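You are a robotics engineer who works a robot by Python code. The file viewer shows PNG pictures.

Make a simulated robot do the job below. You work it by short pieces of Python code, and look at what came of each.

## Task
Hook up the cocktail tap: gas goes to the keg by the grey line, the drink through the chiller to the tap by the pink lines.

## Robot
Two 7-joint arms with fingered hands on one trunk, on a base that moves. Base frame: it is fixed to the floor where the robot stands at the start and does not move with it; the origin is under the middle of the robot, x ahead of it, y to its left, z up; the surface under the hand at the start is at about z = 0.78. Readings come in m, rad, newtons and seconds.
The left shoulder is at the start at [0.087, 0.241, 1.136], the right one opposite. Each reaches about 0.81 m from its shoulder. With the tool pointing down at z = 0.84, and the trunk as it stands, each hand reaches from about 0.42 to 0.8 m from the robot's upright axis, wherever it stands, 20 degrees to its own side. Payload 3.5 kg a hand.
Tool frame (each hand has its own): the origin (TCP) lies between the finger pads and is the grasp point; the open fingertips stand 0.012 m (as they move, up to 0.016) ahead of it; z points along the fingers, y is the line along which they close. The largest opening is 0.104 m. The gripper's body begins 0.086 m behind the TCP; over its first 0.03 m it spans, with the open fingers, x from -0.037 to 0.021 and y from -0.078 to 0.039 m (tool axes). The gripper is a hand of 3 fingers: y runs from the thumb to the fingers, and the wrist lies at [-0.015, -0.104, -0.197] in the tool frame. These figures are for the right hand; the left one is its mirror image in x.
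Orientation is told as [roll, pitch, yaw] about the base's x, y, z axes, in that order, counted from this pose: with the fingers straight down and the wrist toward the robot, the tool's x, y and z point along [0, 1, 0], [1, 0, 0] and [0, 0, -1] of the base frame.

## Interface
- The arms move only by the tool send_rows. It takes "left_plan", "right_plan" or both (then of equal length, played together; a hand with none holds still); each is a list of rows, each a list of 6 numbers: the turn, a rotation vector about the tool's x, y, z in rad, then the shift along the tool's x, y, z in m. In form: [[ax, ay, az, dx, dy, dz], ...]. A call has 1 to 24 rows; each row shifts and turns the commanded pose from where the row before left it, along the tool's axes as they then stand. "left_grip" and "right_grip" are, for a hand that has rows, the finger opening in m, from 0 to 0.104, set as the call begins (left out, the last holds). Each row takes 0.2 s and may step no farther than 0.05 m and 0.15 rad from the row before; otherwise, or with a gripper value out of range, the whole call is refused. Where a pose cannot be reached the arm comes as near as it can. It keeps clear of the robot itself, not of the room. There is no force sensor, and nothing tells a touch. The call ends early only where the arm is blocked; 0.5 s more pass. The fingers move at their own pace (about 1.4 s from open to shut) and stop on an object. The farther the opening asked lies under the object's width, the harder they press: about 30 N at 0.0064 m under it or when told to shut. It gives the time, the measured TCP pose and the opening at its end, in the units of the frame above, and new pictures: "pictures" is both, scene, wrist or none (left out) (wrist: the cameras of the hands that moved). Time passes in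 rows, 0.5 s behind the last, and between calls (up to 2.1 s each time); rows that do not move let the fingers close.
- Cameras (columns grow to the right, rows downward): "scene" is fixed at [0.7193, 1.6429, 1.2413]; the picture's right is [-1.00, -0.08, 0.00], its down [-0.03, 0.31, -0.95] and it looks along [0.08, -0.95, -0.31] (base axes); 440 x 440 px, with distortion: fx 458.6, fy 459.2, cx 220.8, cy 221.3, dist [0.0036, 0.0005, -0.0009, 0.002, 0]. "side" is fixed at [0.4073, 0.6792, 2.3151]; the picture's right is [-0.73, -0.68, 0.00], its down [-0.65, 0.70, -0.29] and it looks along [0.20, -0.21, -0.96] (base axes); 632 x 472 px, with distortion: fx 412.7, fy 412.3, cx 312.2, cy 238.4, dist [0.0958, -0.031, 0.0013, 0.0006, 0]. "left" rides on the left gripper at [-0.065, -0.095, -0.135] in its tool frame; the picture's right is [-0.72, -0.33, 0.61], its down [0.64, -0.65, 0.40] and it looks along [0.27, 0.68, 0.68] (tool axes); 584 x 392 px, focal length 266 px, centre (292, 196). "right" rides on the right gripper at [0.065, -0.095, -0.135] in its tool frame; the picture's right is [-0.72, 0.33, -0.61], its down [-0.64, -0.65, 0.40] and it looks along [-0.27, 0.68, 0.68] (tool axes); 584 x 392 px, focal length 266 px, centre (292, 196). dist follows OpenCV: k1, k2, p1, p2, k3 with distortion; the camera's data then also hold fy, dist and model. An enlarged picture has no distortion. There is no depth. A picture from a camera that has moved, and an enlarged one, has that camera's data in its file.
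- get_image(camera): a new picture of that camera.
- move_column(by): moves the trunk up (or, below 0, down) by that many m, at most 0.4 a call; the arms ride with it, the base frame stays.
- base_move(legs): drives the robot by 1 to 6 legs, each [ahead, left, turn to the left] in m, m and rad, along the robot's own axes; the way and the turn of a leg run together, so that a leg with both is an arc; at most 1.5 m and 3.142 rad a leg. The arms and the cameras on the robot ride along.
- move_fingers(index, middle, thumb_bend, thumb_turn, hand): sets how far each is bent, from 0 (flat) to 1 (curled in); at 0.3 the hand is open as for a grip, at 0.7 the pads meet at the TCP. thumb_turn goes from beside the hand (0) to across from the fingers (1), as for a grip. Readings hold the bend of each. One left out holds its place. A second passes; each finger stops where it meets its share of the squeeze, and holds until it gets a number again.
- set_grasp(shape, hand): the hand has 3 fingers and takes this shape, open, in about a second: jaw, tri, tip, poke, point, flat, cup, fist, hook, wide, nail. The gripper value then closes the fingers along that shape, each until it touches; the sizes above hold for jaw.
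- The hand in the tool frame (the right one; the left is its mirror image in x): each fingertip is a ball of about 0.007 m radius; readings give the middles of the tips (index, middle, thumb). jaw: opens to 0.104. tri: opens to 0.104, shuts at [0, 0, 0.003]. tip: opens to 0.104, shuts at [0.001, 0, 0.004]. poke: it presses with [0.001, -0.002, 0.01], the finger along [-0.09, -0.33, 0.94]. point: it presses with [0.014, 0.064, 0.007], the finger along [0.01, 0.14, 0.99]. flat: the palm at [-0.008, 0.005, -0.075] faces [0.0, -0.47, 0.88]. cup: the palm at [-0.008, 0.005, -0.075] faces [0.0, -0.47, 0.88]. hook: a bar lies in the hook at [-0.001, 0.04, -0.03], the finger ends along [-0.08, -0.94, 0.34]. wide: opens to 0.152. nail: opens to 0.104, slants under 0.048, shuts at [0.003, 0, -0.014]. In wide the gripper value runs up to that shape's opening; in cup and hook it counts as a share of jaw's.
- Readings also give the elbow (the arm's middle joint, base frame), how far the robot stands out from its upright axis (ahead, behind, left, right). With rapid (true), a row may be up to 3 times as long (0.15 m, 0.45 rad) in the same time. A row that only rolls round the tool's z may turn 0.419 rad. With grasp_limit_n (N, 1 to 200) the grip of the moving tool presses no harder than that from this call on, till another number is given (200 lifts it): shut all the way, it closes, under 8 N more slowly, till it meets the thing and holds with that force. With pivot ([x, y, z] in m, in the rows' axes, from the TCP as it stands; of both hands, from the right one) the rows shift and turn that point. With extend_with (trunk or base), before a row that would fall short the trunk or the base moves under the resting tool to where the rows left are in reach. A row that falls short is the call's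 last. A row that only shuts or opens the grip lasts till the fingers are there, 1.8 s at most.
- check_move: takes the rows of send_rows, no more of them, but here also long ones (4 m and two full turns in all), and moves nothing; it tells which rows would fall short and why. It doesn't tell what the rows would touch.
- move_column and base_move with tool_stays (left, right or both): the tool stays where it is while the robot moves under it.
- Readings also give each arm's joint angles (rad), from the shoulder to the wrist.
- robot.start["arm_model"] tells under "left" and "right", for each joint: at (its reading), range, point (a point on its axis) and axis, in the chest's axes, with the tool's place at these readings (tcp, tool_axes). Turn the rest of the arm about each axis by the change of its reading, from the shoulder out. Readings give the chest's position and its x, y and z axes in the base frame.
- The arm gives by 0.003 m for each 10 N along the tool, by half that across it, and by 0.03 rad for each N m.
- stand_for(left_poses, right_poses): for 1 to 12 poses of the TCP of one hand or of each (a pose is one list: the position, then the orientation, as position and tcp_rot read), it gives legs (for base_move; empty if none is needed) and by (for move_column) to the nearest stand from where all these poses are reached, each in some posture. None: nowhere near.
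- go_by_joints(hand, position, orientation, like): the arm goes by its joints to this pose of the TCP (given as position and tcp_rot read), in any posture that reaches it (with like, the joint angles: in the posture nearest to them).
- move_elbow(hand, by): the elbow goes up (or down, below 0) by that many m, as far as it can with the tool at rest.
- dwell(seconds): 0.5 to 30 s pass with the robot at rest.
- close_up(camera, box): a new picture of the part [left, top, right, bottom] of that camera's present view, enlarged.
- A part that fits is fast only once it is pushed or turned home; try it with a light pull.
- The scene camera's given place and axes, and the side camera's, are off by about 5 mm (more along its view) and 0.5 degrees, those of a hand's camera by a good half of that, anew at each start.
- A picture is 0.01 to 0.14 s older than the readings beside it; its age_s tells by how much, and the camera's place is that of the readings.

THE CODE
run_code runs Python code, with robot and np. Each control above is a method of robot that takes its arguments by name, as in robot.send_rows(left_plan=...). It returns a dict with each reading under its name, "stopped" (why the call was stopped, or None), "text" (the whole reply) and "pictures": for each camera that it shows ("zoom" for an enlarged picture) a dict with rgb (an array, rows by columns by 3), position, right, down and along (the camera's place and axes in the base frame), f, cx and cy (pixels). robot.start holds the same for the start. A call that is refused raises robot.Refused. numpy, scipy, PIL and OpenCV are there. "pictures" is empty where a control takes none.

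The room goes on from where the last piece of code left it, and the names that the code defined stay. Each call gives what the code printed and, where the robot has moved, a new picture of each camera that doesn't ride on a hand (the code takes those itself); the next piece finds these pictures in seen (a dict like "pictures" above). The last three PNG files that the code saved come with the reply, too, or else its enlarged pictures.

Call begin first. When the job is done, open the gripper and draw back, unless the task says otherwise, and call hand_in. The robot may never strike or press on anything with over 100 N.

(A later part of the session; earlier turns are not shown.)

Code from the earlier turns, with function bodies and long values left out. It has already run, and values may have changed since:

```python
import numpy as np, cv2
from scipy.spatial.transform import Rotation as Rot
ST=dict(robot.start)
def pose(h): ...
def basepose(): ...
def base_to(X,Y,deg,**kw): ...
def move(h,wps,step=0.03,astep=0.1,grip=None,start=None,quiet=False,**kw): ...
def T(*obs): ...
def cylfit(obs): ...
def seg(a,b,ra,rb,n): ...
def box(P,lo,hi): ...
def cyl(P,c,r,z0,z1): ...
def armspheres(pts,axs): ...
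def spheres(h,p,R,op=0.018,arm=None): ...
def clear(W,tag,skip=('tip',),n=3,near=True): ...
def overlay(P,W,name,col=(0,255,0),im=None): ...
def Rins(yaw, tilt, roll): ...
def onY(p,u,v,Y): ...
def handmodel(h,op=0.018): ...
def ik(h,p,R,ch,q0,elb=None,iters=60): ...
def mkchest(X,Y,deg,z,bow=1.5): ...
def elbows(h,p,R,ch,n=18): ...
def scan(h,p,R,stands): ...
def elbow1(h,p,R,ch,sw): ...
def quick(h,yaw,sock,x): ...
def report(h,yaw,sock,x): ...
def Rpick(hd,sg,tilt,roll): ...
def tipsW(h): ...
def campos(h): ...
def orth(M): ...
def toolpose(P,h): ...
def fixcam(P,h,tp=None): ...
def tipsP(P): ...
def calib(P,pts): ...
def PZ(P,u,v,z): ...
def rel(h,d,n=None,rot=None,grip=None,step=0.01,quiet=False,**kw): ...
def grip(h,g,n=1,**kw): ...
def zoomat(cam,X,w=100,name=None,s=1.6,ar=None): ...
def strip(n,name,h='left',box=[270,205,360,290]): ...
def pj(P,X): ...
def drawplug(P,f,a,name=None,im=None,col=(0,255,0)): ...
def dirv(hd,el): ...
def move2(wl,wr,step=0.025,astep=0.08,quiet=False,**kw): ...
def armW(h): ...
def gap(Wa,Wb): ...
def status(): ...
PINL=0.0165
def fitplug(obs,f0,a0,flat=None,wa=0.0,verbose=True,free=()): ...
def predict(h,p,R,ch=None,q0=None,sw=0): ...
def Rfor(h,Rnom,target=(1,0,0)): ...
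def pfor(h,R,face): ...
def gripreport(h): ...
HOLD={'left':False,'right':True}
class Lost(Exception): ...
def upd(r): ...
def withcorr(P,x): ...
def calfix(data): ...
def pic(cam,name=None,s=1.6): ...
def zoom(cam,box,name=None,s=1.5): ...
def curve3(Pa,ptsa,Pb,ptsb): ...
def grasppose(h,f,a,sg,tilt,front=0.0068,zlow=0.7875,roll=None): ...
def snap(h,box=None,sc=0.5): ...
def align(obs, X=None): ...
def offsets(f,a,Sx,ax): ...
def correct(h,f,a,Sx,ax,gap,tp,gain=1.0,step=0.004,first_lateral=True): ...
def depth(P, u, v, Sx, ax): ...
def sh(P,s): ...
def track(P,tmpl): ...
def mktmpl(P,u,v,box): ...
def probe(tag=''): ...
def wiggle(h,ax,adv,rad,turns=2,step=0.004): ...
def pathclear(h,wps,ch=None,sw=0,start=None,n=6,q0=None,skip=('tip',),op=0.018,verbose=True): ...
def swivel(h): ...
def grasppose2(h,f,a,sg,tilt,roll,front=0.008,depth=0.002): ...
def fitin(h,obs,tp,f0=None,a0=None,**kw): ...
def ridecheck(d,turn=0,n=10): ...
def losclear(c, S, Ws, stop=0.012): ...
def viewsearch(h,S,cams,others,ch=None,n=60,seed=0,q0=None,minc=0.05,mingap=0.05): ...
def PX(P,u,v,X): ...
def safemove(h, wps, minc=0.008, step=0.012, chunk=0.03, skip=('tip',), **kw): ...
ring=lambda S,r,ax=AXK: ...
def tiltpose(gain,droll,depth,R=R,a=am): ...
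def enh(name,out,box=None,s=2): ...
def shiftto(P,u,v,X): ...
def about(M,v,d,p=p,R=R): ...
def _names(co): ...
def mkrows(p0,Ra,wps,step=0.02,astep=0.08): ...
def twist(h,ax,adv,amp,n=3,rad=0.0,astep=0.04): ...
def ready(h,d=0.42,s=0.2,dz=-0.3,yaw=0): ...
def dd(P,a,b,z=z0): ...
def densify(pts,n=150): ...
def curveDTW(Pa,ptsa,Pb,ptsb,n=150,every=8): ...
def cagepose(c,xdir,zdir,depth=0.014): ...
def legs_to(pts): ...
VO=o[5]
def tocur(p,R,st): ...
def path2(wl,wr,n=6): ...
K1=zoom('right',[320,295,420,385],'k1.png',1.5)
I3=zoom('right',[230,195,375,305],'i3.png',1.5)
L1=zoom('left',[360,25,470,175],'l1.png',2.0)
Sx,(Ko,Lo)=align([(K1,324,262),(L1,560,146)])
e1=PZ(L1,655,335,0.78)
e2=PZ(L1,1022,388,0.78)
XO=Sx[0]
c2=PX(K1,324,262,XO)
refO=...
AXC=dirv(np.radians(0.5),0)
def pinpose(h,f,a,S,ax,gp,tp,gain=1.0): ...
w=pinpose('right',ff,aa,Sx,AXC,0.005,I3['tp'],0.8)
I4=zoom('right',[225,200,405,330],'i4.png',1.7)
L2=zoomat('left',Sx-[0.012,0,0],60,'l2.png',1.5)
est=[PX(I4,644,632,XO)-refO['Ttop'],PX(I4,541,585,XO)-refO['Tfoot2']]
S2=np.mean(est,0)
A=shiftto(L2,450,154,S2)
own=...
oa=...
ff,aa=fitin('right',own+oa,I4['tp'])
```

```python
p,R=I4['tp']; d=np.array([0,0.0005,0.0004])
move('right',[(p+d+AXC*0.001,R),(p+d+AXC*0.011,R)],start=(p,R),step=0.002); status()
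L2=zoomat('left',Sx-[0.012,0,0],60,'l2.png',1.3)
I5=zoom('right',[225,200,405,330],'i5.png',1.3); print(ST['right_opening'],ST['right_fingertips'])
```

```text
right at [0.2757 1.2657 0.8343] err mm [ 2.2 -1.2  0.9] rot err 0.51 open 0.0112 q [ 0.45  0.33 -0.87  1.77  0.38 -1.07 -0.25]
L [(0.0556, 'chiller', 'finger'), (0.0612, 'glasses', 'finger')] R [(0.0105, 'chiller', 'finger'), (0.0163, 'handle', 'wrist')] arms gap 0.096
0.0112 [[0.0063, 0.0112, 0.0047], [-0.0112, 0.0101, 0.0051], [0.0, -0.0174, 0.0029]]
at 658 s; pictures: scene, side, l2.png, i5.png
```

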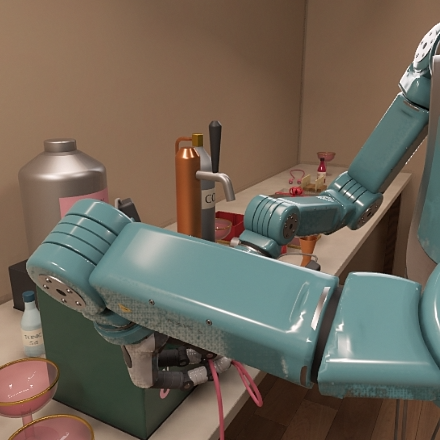

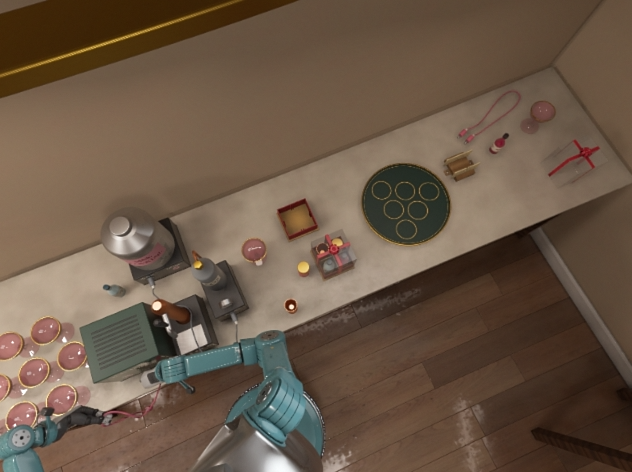

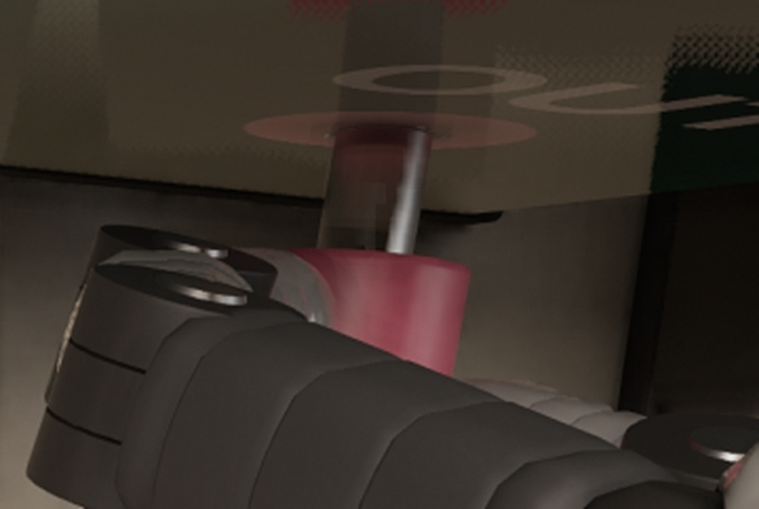

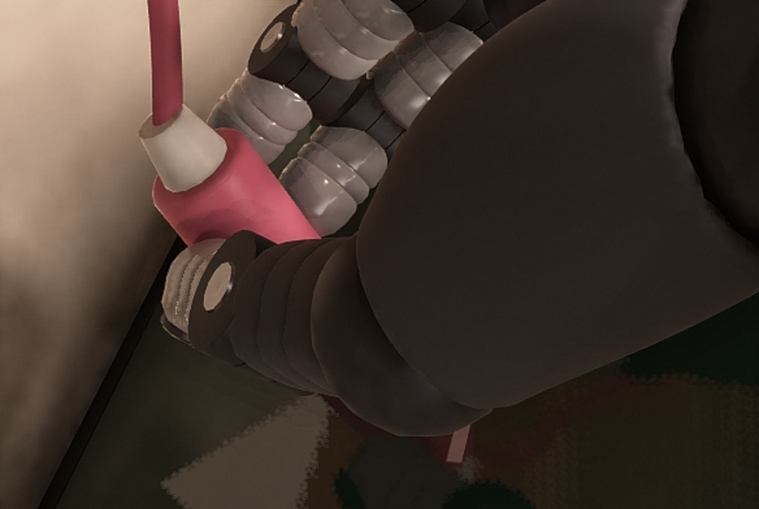

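```python
for ang in (-3,3):
    p,R=pose('right'); Rm=Rot.from_rotvec(AXC*np.radians(ang)).as_matrix(); print(ang,clear(*predict('right',p+AXC*0.004,Rm@R,None,None,swivel('right')[1])[2:],n=3))
twist('right',AXC,0.0045,2.5,n=1)
L2=zoomat('left',Sx-[0.012,0,0],60,'l2.png',1.3)
I5=zoom('right',[225,200,405,330],'i5.png',1.3); status()
```

```text
-3 [(0.0065, 'chiller', 'finger'), (0.0162, 'handle', 'wrist'), (0.0347, 'tapbase', 'thumb')]
3 [(0.0065, 'chiller', 'finger'), (0.0104, 'handle', 'wrist'), (0.0303, 'tapbase', 'thumb')]
twist 0.0045 2.5 moved [ 4.4 -0.9 -1.1] at [0.28   1.2648 0.8332] 0.0112 [[0.0063, 0.0112, 0.0047], [-0.0112, 0.0101, 0.0051], [-0.0029, -0.016, 0.0035]]
L [(0.0553, 'chiller', 'finger'), (0.0611, 'glasses', 'finger')] R [(0.0063, 'chiller', 'finger'), (0.0116, 'handle', 'wrist')] arms gap 0.098
at 663 s; pictures: scene, side, l2.png, i5.png
```

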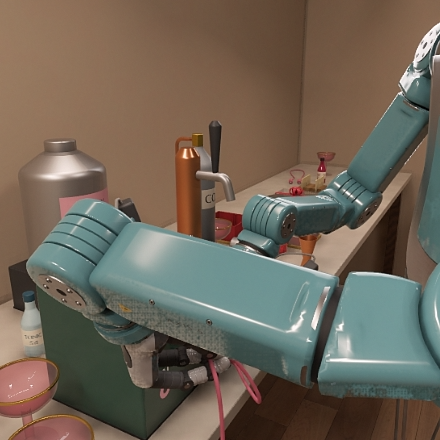

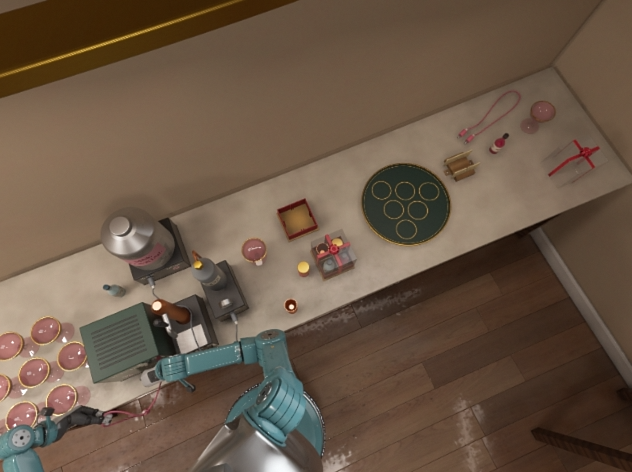

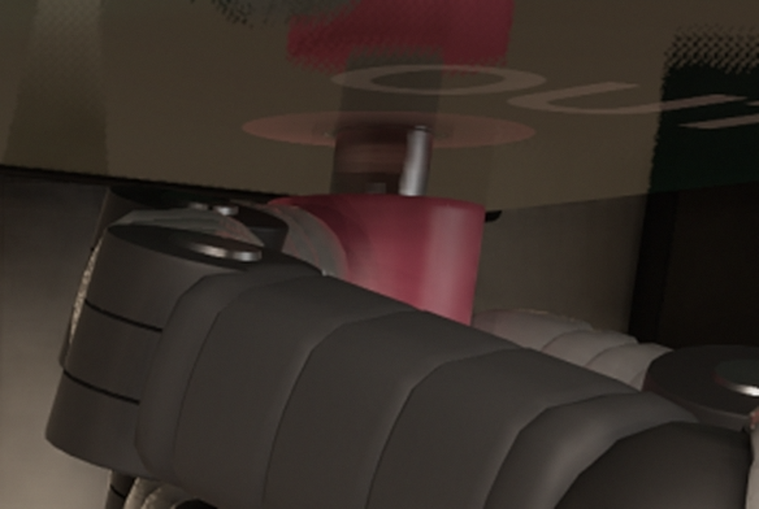

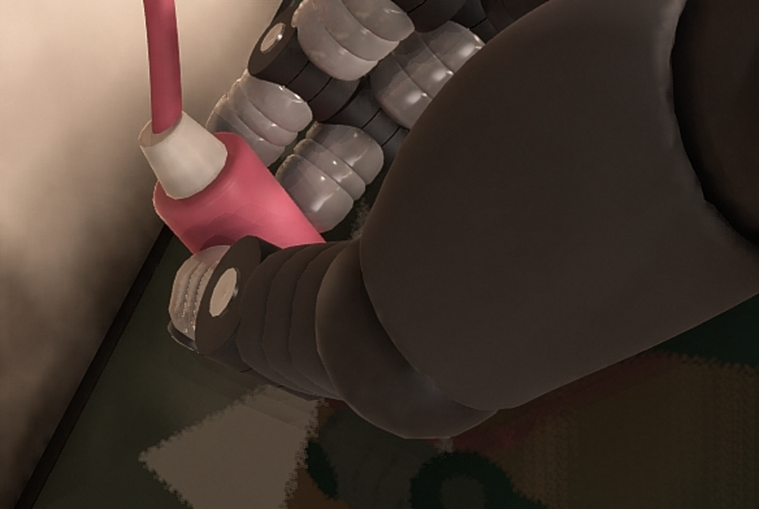

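```python
HOLD['right']=False
grip('right',0.03,1)
RT=Rpick(0.5,1,14,0)
p,R=pose('right')
safemove('right',[(p+[-0.012,0,0.022],R),(np.array([0.264,1.262,0.872]),RT)],step=0.01,minc=0.004)
upd(robot.set_grasp(shape='tip',hand='right')); grip('right',0.028,1)
col=S2-AXC*(0.006+0.0385); pc=col-RT@np.array([0,0,0.0035]); print(pc)
safemove('right',[(pc+[-0.002,0,0.012],RT),(pc+[-0.001,0,0],RT)],step=0.008)
I9=zoom('right',[240,190,400,310],'i9.png',1.5)
L9=zoomat('left',Sx-[0.025,0,0],80,'l9.png',1.5); print(tipsW('right'))
```

```text
right open 0.0292 tips [[0.0061, 0.0205, 0.0033], [-0.0101, 0.0219, 0.0042], [0.0004, -0.023, 0.0026]] bend [0.59, 0.59, 0.59, 1.0]
[0.2713 1.2635 0.8568] [(0.015, 'chiller', 'finger'), (0.0211, 'handle', 'wrist')] sw -54 open 0.0296
[0.2629 1.2632 0.8727] [(0.0229, 'chiller', 'finger'), (0.0252, 'handle', 'wrist')] sw -56 open 0.0296
right open 0.031 tips [[0.001, 0.0197, 0.0031], [-0.0091, -0.0035, -0.0475], [0.0008, -0.022, 0.0024]] bend [0.6, 0.93, 0.58, 1.0]
[0.2625 1.2608 0.8329]
[0.26   1.2599 0.8434] [(0.0258, 'chiller', 'finger'), (0.0272, 'handle', 'wrist')] sw -56 open 0.0315
[0.2615 1.2624 0.8328] [(0.0244, 'chiller', 'finger'), (0.0261, 'handle', 'wrist')] sw -56 open 0.0315
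[[0.2613 1.2831 0.8289 0.007 ]
 [0.2593 1.2578 0.8807 0.007 ]
 [0.2628 1.2408 0.8293 0.007 ]]
at 675 s; pictures: scene, side, i9.png, l9.png
```

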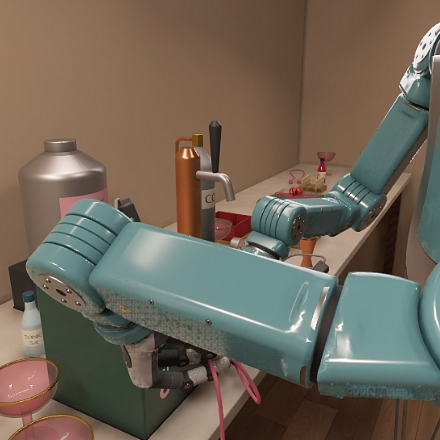

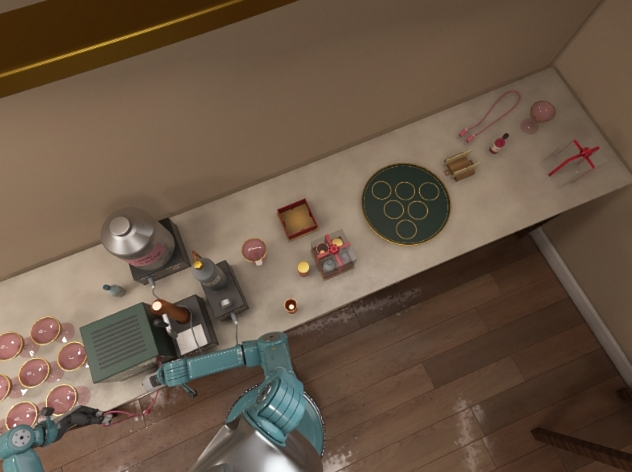

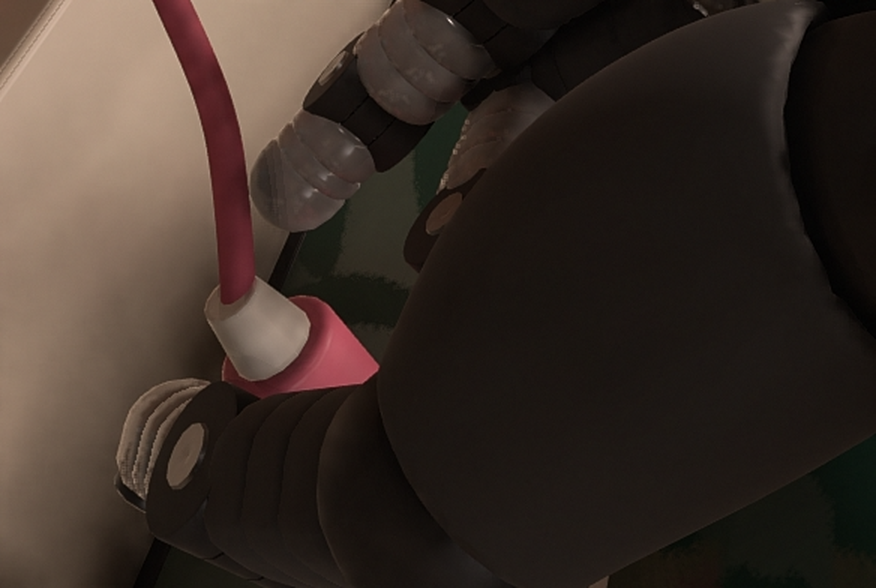

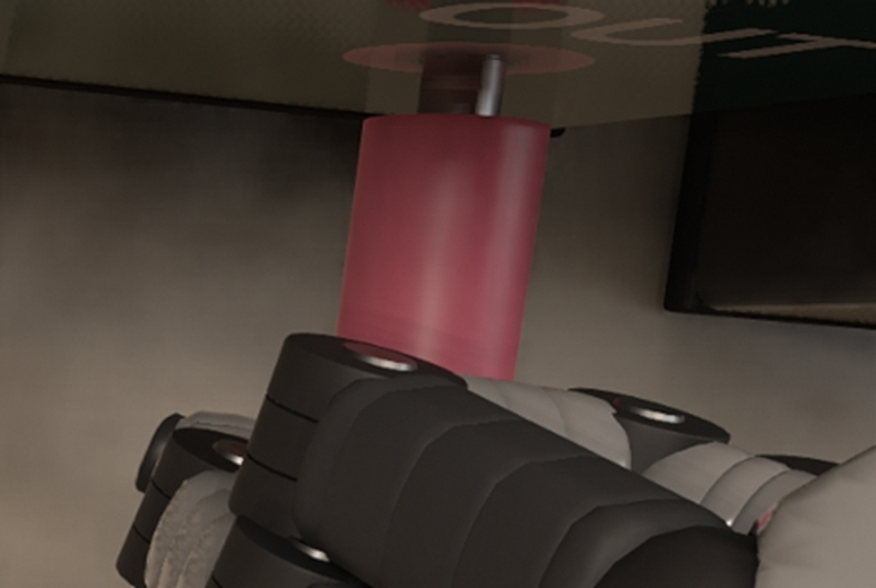

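```python
rel('right',[0.0005,-0.0007,0.001],n=1,quiet=True)
grip('right',0.0,1,grasp_limit_n=18)
upd(robot.dwell(seconds=0.5)); print(ST['right_opening'],ST['right_fingertips'],pose('right')[0])
twist('right',AXC,0.008,4,n=2)
L9=zoomat('left',Sx-[0.02,0,0],70,'l9.png',1.2)
twist('right',AXC,0.002,4,n=2)
L10=zoomat('left',Sx-[0.02,0,0],70,'l10.png',1.2)
I10=zoom('right',[240,190,400,310],'i10.png',1.2); status()
```

```text
right open 0.007 tips [[0.0045, 0.0081, 0.0044], [-0.0091, -0.0043, -0.0496], [0.0009, -0.0112, 0.0029]] bend [0.69, 0.95, 0.67, 1.0]
0.0041 [[0.0016, 0.0074, 0.0039], [-0.0096, -0.0028, -0.0551], [0.0006, -0.0108, 0.0025]] [0.2616 1.2616 0.8344]
twist 0.008 4 moved [ 2.9 -0.2  0.3] at [0.2645 1.2614 0.8347] 0.0041 [[0.0016, 0.0074, 0.0039], [-0.0089, -0.0028, -0.0578], [0.0012, -0.0111, 0.0026]]
twist 0.002 4 moved [1.9 1.5 1.1] at [0.2664 1.2629 0.8358] 0.0041 [[0.0016, 0.0074, 0.0039], [-0.0089, -0.0028, -0.0578], [0.0012, -0.0111, 0.0026]]
L [(0.0545, 'chiller', 'finger'), (0.061, 'glasses', 'finger')] R [(0.0195, 'chiller', 'finger'), (0.0201, 'handle', 'wrist')] arms gap 0.095
at 686 s; pictures: scene, side, l9.png, l10.png, i10.png
```

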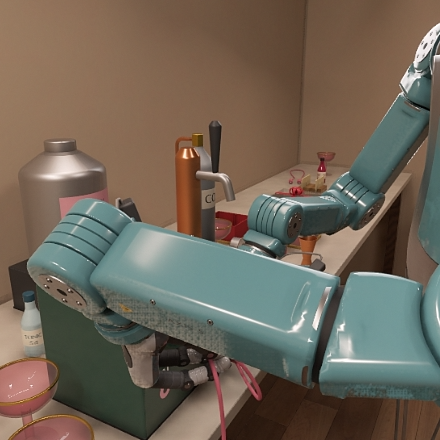

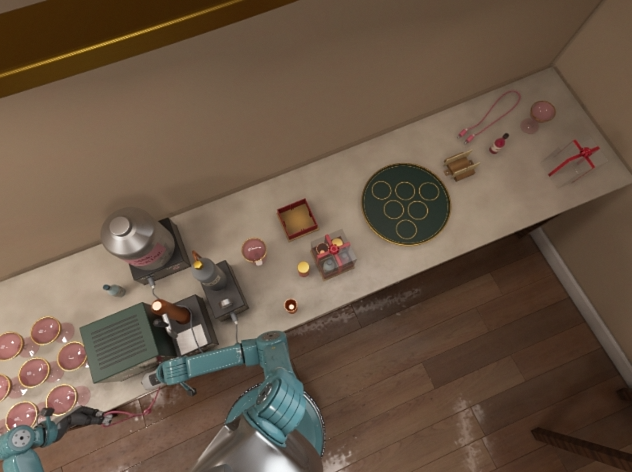

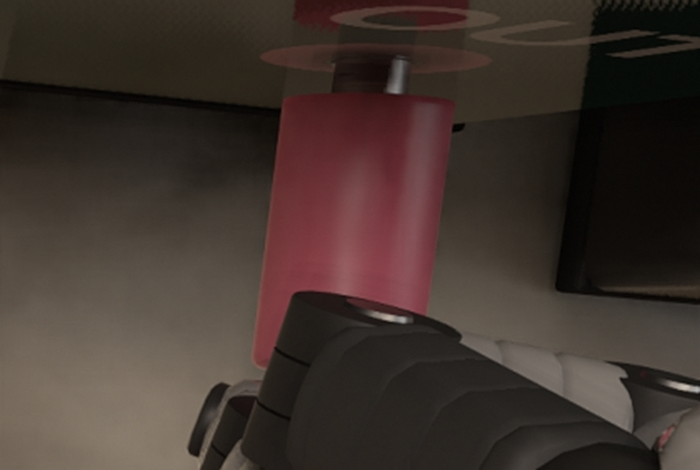

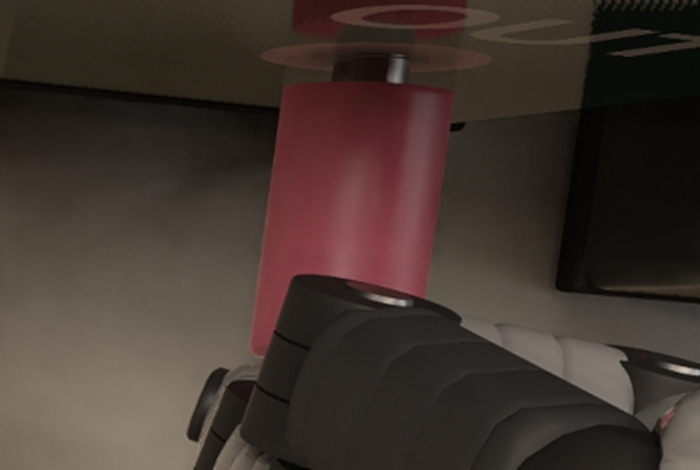

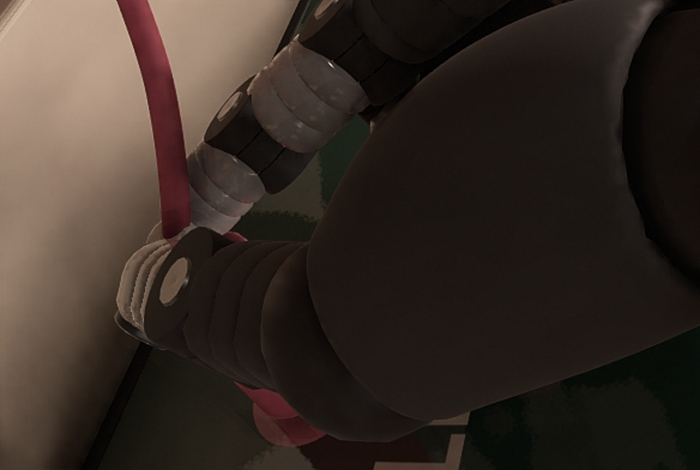

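```python
twist('right',AXC,0.002,4,n=2)
L9=zoomat('left',Sx-[0.02,0,0],70,'l9.png',1.2)
twist('right',AXC,0.0015,4,n=2)
L10=zoomat('left',Sx-[0.02,0,0],70,'l10.png',1.2)
I10=zoom('right',[240,190,400,310],'i10.png',1.2); status()
```

```text
twist 0.002 4 moved [ 2.7  0.1 -0.5] at [0.2691 1.263  0.8353] 0.0041 [[0.0016, 0.0074, 0.0039], [-0.0089, -0.0028, -0.0578], [0.0012, -0.0111, 0.0026]]
twist 0.0015 4 moved [ 1.5 -0.1  2. ] at [0.2706 1.2629 0.8373] 0.0041 [[0.0016, 0.0074, 0.0039], [-0.0089, -0.0028, -0.0578], [0.0028, -0.0111, 0.0027]]
L [(0.0544, 'chiller', 'finger'), (0.0609, 'glasses', 'finger')] R [(0.0154, 'chiller', 'finger'), (0.0162, 'handle', 'wrist')] arms gap 0.095
at 693 s; pictures: scene, side, l9.png, l10.png, i10.png
```

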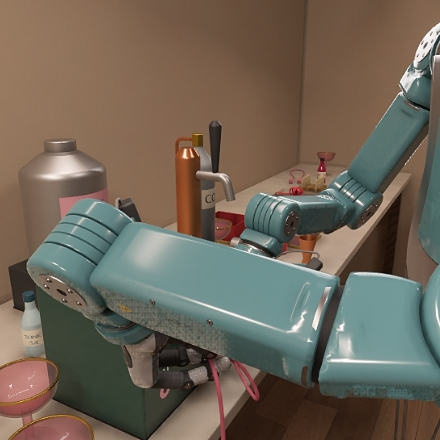

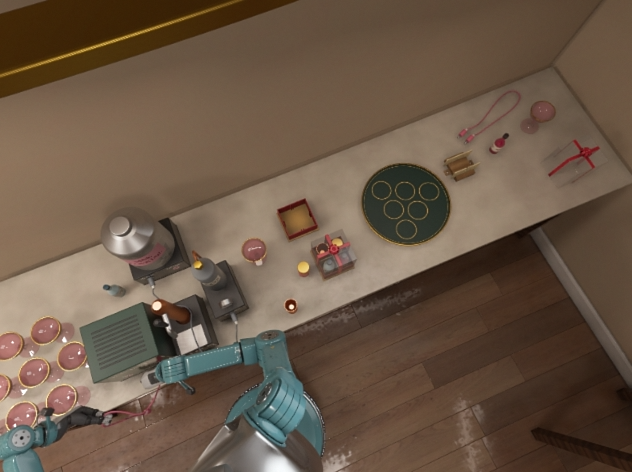

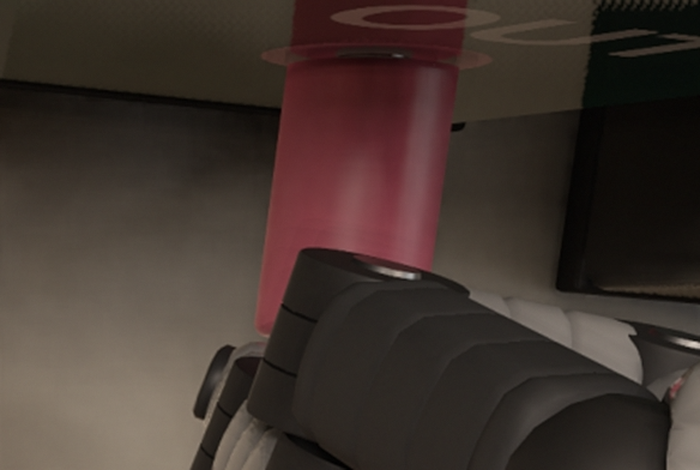

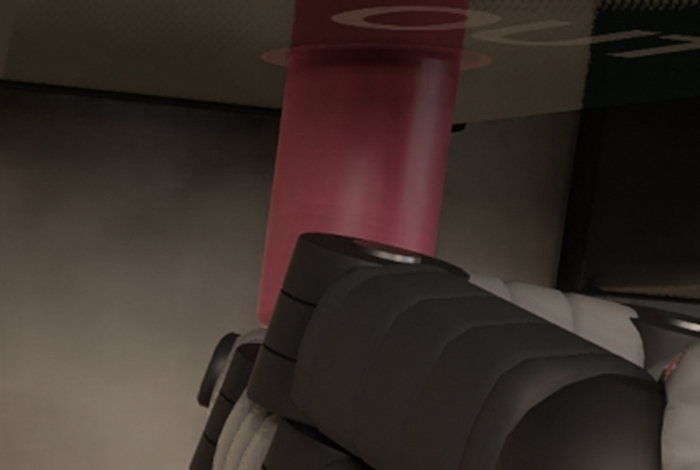

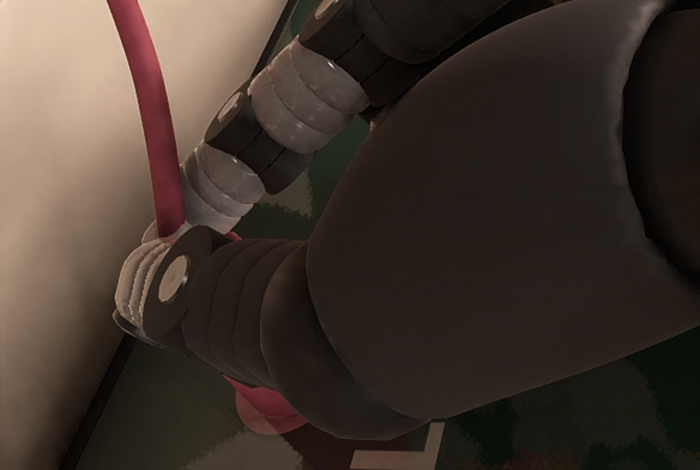

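```python
rel('right',-AXC*0.005,n=3)
grip('right',0.0,1,grasp_limit_n=8)
rel('right',-AXC*0.003,n=3)
L9=zoomat('left',Sx-[0.012,0,0],50,'l9.png',1.2)
p0=pose('right')[0]; grip('right',0.028,1); print('sprang',pose('right')[0]-p0)
p,R=pose('right')
safemove('right',[(p+[-0.008,0,0.025],R),(np.array([0.22,1.23,0.92]),Rpick(0.5,1,14,0))],step=0.015,chunk=0.05)
L10=zoomat('left',Sx-[0.02,0,0],70,'l10.png',1.2)
Pl=pic('left','l.png',2)
```

```text
right at [0.2702 1.2623 0.8364] err mm [-4.6  0.6  0.9] rot err 0.45 open 0.004 q [ 0.44  0.34 -0.87  1.8   0.38 -1.09 -0.22]
right open 0.0027 tips [[0.001, 0.007, 0.0037], [-0.0089, -0.0028, -0.0578], [0.0002, -0.0119, 0.0027]] bend [0.69, 1.0, 0.68, 1.0]
right at [0.2694 1.2622 0.8357] err mm [-2.6  0.  -0.2] rot err 0.13 open 0.0018 q [ 0.44  0.34 -0.87  1.8   0.38 -1.09 -0.22]
right open 0.0295 tips [[-0.0006, 0.0224, 0.0041], [-0.0102, -0.0045, -0.0485], [-0.0002, -0.0224, 0.003]] bend [0.58, 0.94, 0.59, 1.0]
sprang [-0.0008 -0.001  -0.0009]
[0.2593 1.2612 0.8601] [(0.0266, 'chiller', 'finger'), (0.0277, 'handle', 'wrist')] sw -56 open 0.0294
[0.2397 1.2476 0.8904] [(0.0461, 'chiller', 'finger'), (0.0467, 'handle', 'wrist')] sw -56 open 0.0294
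[0.2205 1.2286 0.9187] [(0.0651, 'chiller', 'finger'), (0.0708, 'handle', 'wrist')] sw -56 open 0.0294
at 700 s; pictures: scene, side, l9.png, l10.png, l.png
```

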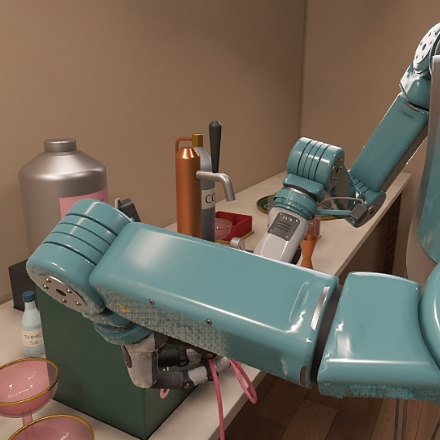

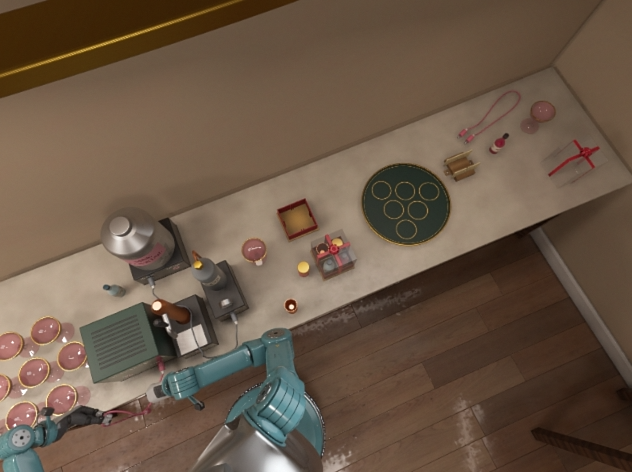

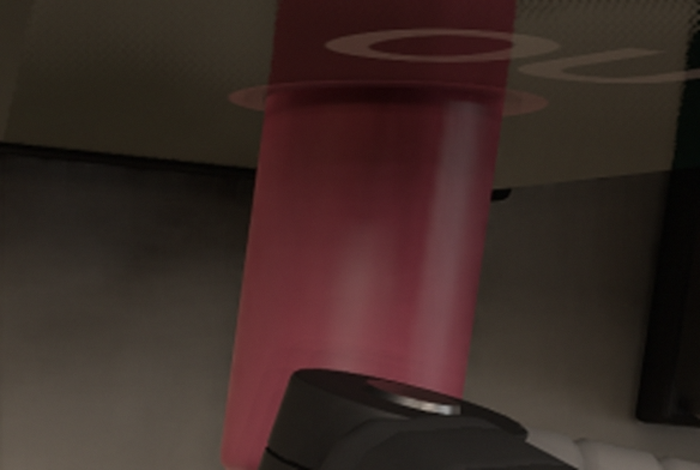

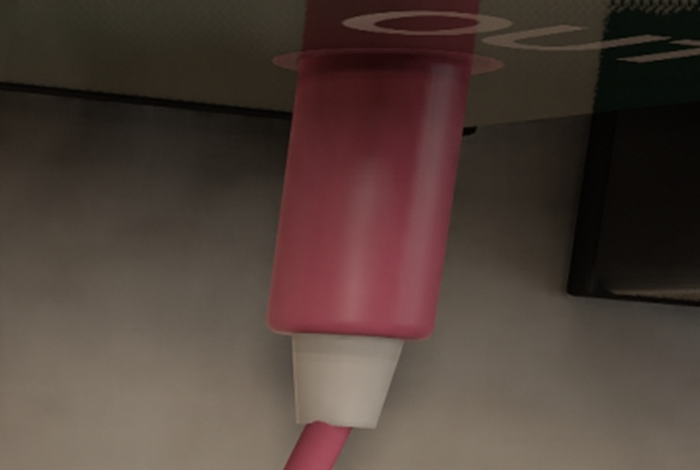

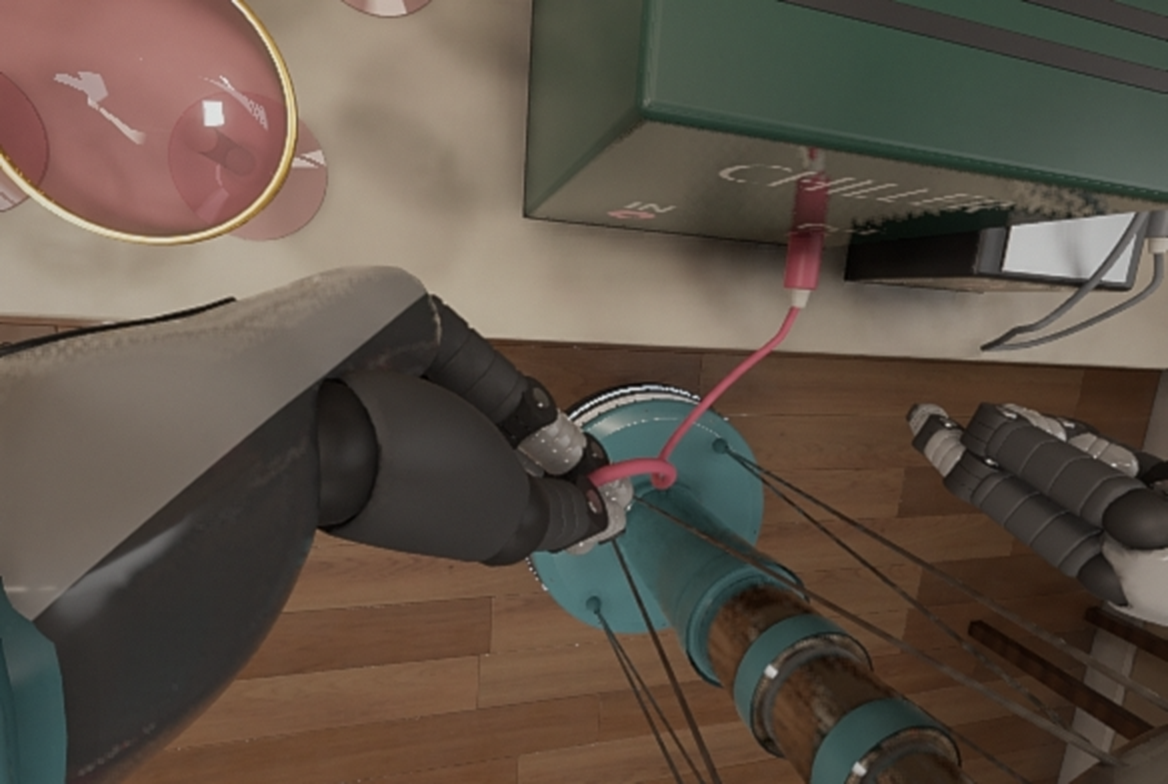

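```python
wr=[(np.array([0.2,1.13,0.93]),Rpick(-10,1,14,0))]
pathclear('right',wr,sw=swivel('right')[1],skip=())
move('right',wr,step=0.025); status()
Pa=pic('right','ra.png',2)
Zs=zoomat('side',[0.33,1.08,0.86],110,'zs.png',1.5)
Pl=pic('left','l.png',2)
```

```text
[0.2  1.13 0.93] (0.0678, 'chiller', 'tip') ikerr 0.0168 q [ 0.11  0.58 -0.72  2.51  0.21 -1.48  0.04]
right at [0.2015 1.1415 0.9314] err mm [ -1.5 -11.5  -1.4] rot err 1.09 open 0.0294 q [ 0.19  0.58 -0.77  2.51  0.23 -1.48  0.07]
L [(0.0551, 'chiller', 'finger'), (0.062, 'glasses', 'finger')] R [(0.0834, 'tapbase', 'finger'), (0.089, 'chiller', 'finger')] arms gap 0.208
at 701 s; pictures: scene, side, ra.png, zs.png, l.png
```

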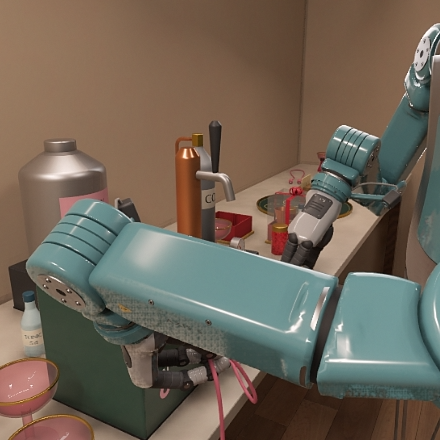

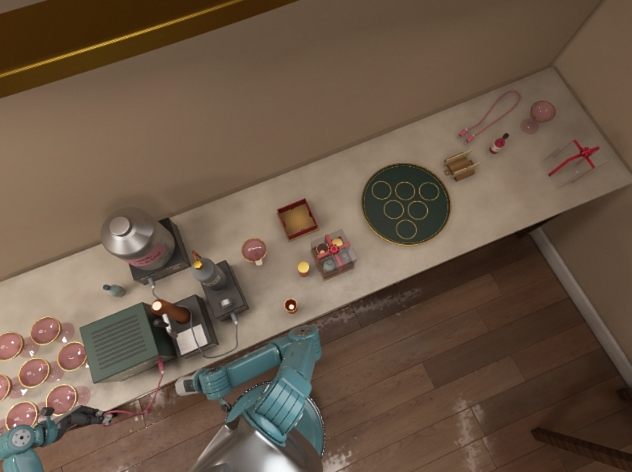

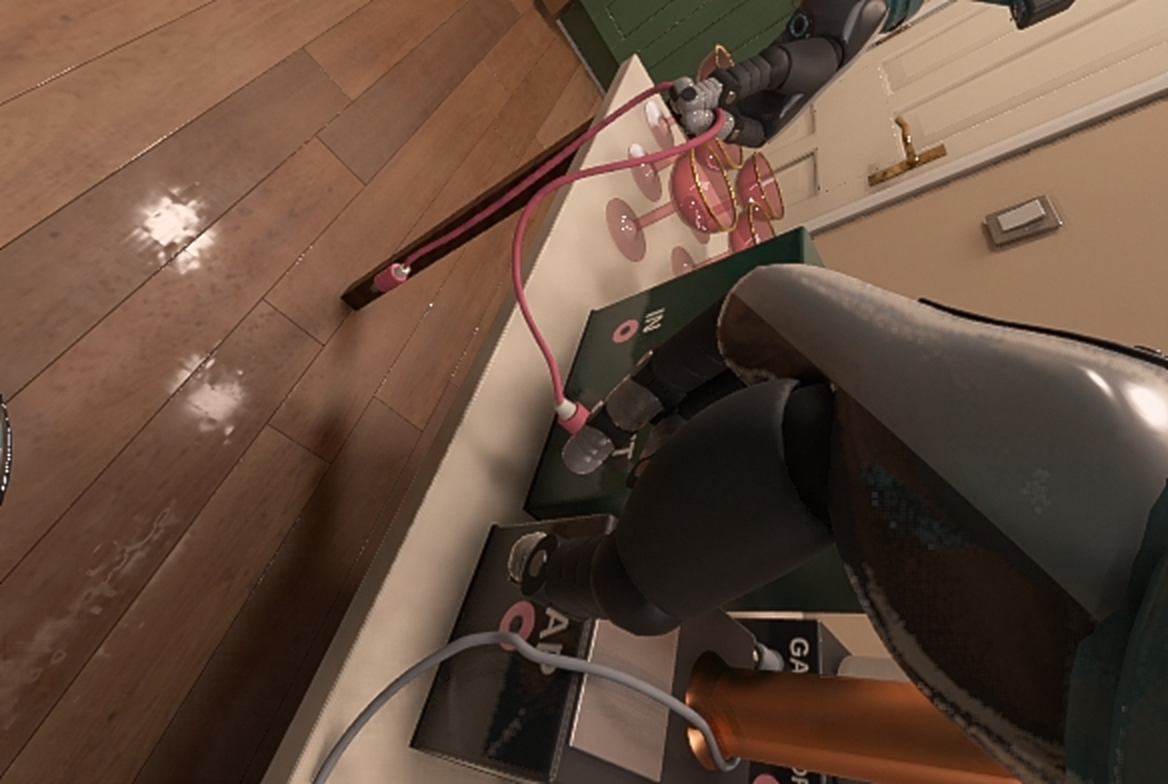

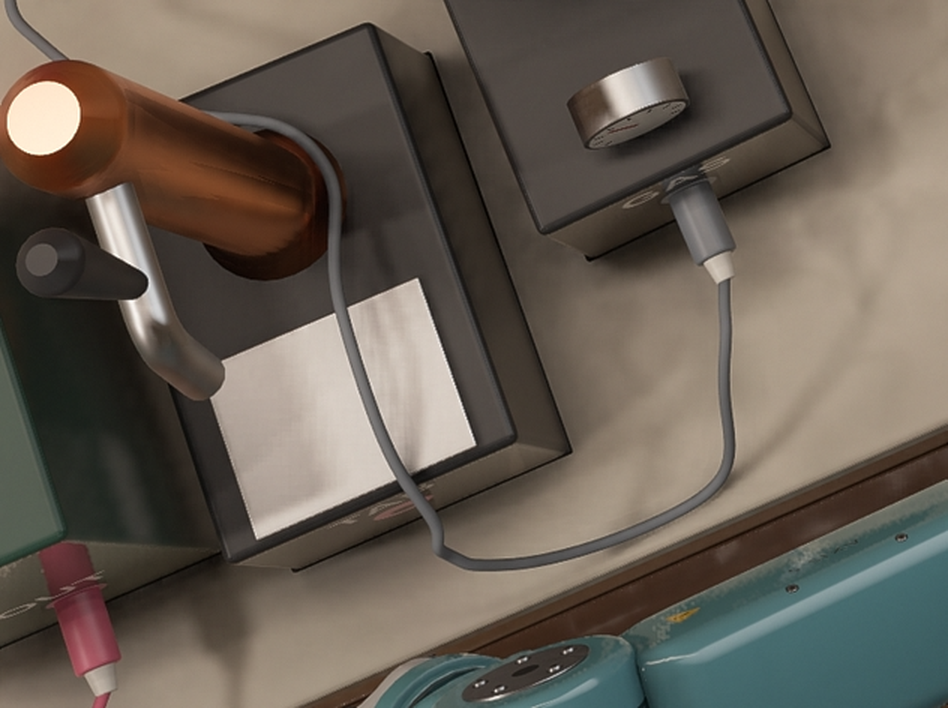

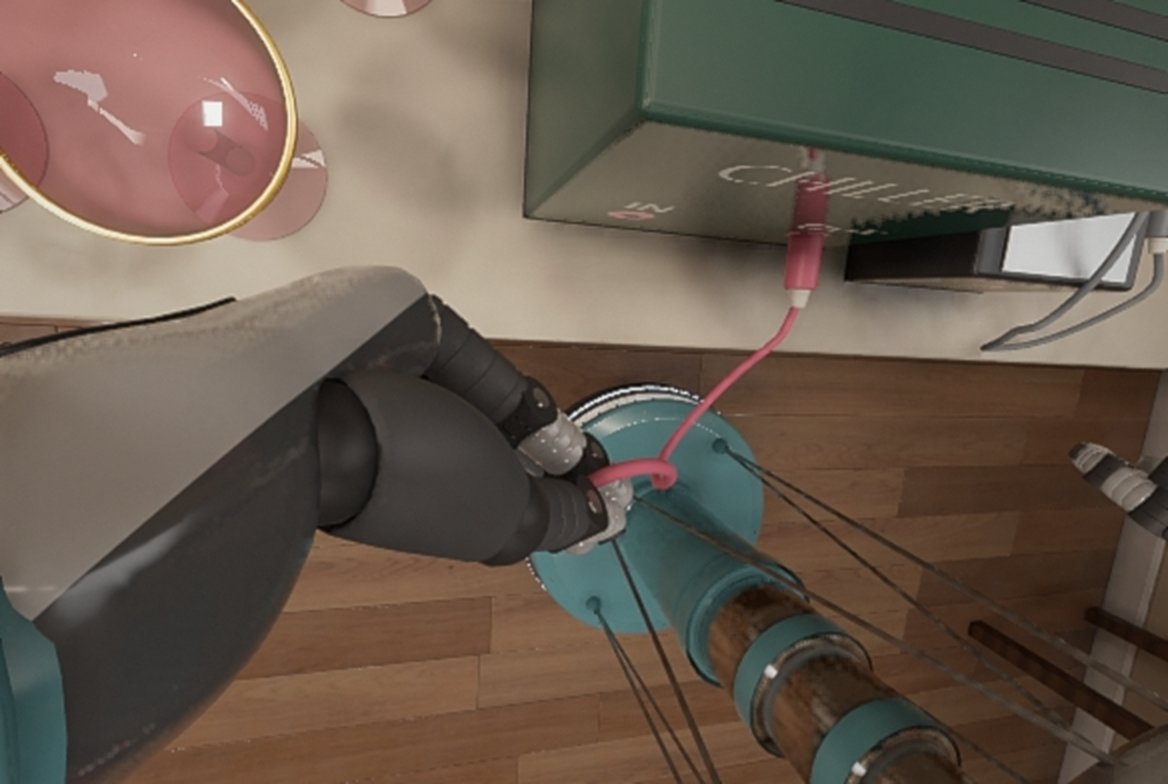

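```python
cv=curveDTW(Pa,[(345,735),(385,692),(430,660),(470,643),(505,637),(535,657),(590,670),(650,692),(700,722)],Zs,[(725,440),(715,490),(660,525),(580,552),(500,565),(445,555),(432,518),(400,470),(365,400),(340,300),(335,220)],every=10); print(cv)
wl=[(np.array([0.17,1.39,0.97]),Rpick(-15,1,0,25)),(np.array([0.14,1.36,1.0]),Rpick(-30,1,10,0))]
pathclear('left',wl,sw=swivel('left')[1],skip=())
move('left',wl,step=0.015,astep=0.08); status()
r=base_to(-0.30,1.0,30,tool_stays='both'); print(r['stopped'],basepose()); status(); print(ST['left_joint angles'],ST['right_joint angles'],pose('left')[0],pose('right')[0])
Pa=pic('right','ra.png',2)
```

```text
[[0.2846 1.045  0.7093 0.0232]
 [0.2491 1.075  0.7897 0.0001]
 [0.25   1.0841 0.797  0.    ]
 [0.2514 1.0928 0.8057 0.0001]
 [0.2528 1.1    0.8161 0.0002]
 [0.2547 1.1067 0.8281 0.0003]
 [0.2565 1.1118 0.8415 0.0001]
 [0.2579 1.1138 0.8564 0.0008]
 [0.2558 1.1088 0.875  0.0001]
 [0.2539 1.1047 0.8918 0.0003]
 [0.2548 1.1041 0.9048 0.0001]
 [0.2581 1.1037 0.9149 0.0003]
 [0.2565 1.101  0.9277 0.0005]
 [0.2552 1.0981 0.939  0.0002]
 [0.2614 1.0965 0.9444 0.    ]]
[0.17 1.39 0.97] (0.0629, 'chiller', 'finger') ikerr 0.0563 q [ 0.85  0.44 -0.86  1.99  0.74 -2.01  1.81]
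[0.14 1.36 1.  ] (0.1114, 'chiller', 'finger') ikerr 0.1159 q [ 0.75  0.45 -1.07  2.45  0.19 -2.01  1.72]
left at [0.1402 1.3618 0.9992] err mm [-0.2 -1.8  0.8] rot err 0.32 open 0.0001 q [ 1.48  0.56 -1.75  2.44  0.72 -1.9   2.41]
L [(0.1421, 'chiller', 'finger'), (0.1803, 'glasses', 'finger')] R [(0.0832, 'tapbase', 'finger'), (0.0887, 'chiller', 'finger')] arms gap 0.138
None [-0.3017  0.9993  0.5171]
L [(0.1428, 'chiller', 'finger'), (0.1801, 'glasses', 'finger')] R [(0.0816, 'tapbase', 'finger'), (0.0862, 'chiller', 'finger')] arms gap 0.137
[1.545, 0.428, -1.682, 1.672, 0.78, -1.456, 1.946] [0.623, 0.452, -0.653, 1.843, 0.602, -1.29, -0.218] [0.1395 1.3638 0.9987] [0.2035 1.1443 0.931 ]
at 710 s; pictures: scene, side, ra.png
```

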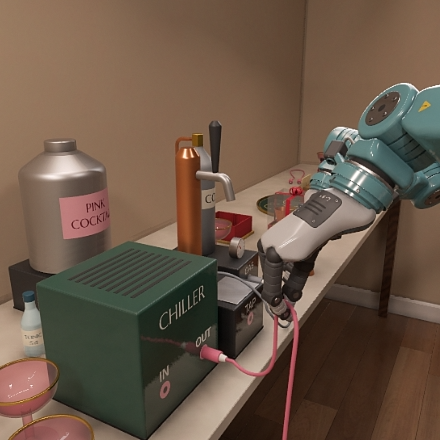

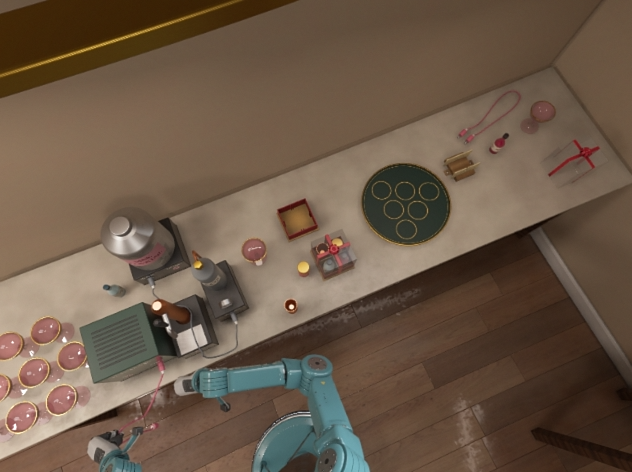

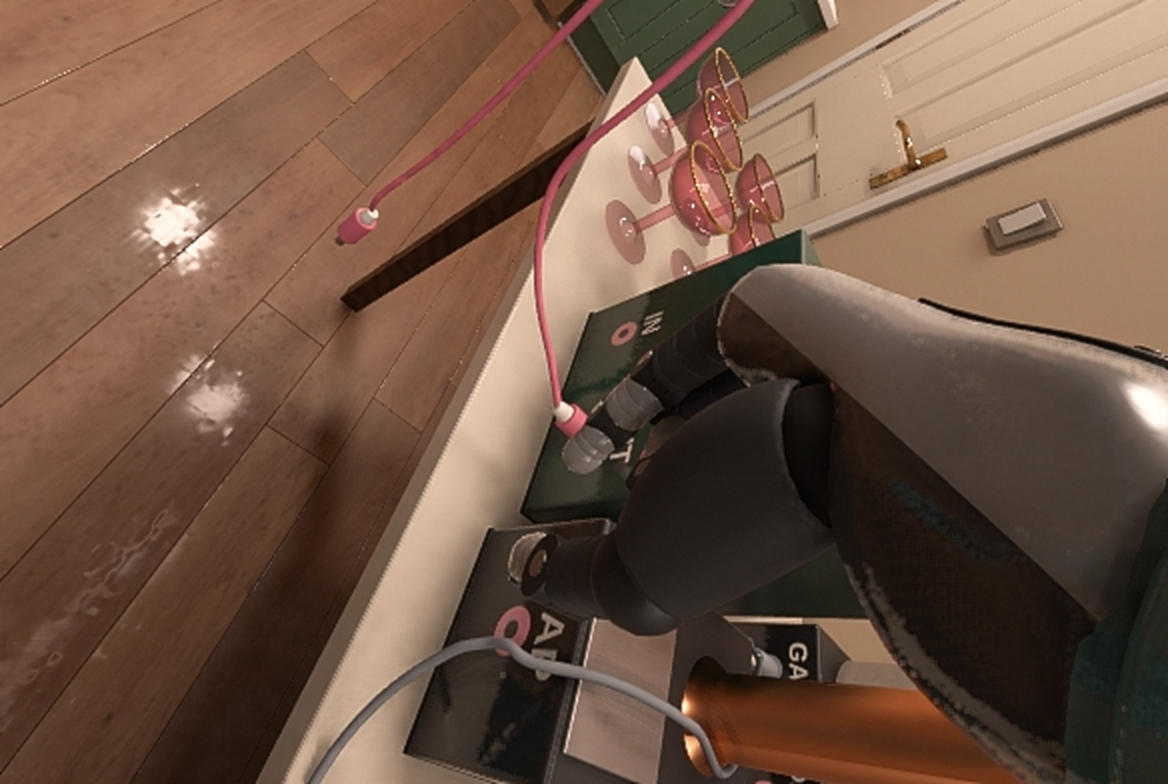

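```python
k1=T((Pa,505,643),(Zs,441,550)); k2=T((Pa,585,673),(Zs,405,478)); k3=T((Pa,535,663),(Zs,432,518)); print(k1,k2,k3)
Rq=Rpick(0,1,28,0); cq=np.array([0.260,1.116,0.862]); pq=cq+Rq[:,2]*0.010
wr=[(pq-Rq[:,2]*0.05,Rq),(pq,Rq)]
pathclear('right',wr+[(pq+[0,-0.085,0.005],Rq)],sw=swivel('right')[1],skip=())
move('right',wr[:1],step=0.02,grip=0.04)
Pa=zoom('right',[200,200,400,350],'ra.png',1.5)
overlay(Pa,np.array([list(x)+[0.003] for x in (k1[0],k2[0],k3[0],cq)]),'rao.png')
```

```text
(array([0.2652, 1.1174, 0.8529]), array([0.4, 0.4])) (array([0.293 , 1.1157, 0.8782]), array([0.5, 0.5])) (array([0.2767, 1.114 , 0.8629]), array([0.9, 0.9]))
[0.241 1.116 0.897] (0.0329, 'tapbase', 'tip') ikerr 0.0 q [ 0.47  0.49 -0.56  1.81  0.52 -1.08 -0.57]
[0.265 1.116 0.853] (0.0028, 'tapbase', 'tip') ikerr 0.0 q [ 0.47  0.45 -0.57  1.62  0.55 -0.92 -0.67]
[0.265 1.031 0.858] (0.0028, 'tapbase', 'tip') ikerr 0.0 q [ 0.24  0.54 -0.29  1.79  0.68 -0.97 -0.87]
right at [0.2416 1.1154 0.8981] err mm [-0.4  0.6 -0.8] rot err 0.14 open 0.0385 q [ 0.55  0.57 -0.7   1.81  0.54 -1.02 -0.45]
at 714 s; pictures: scene, side, ra.png, rao.png
```

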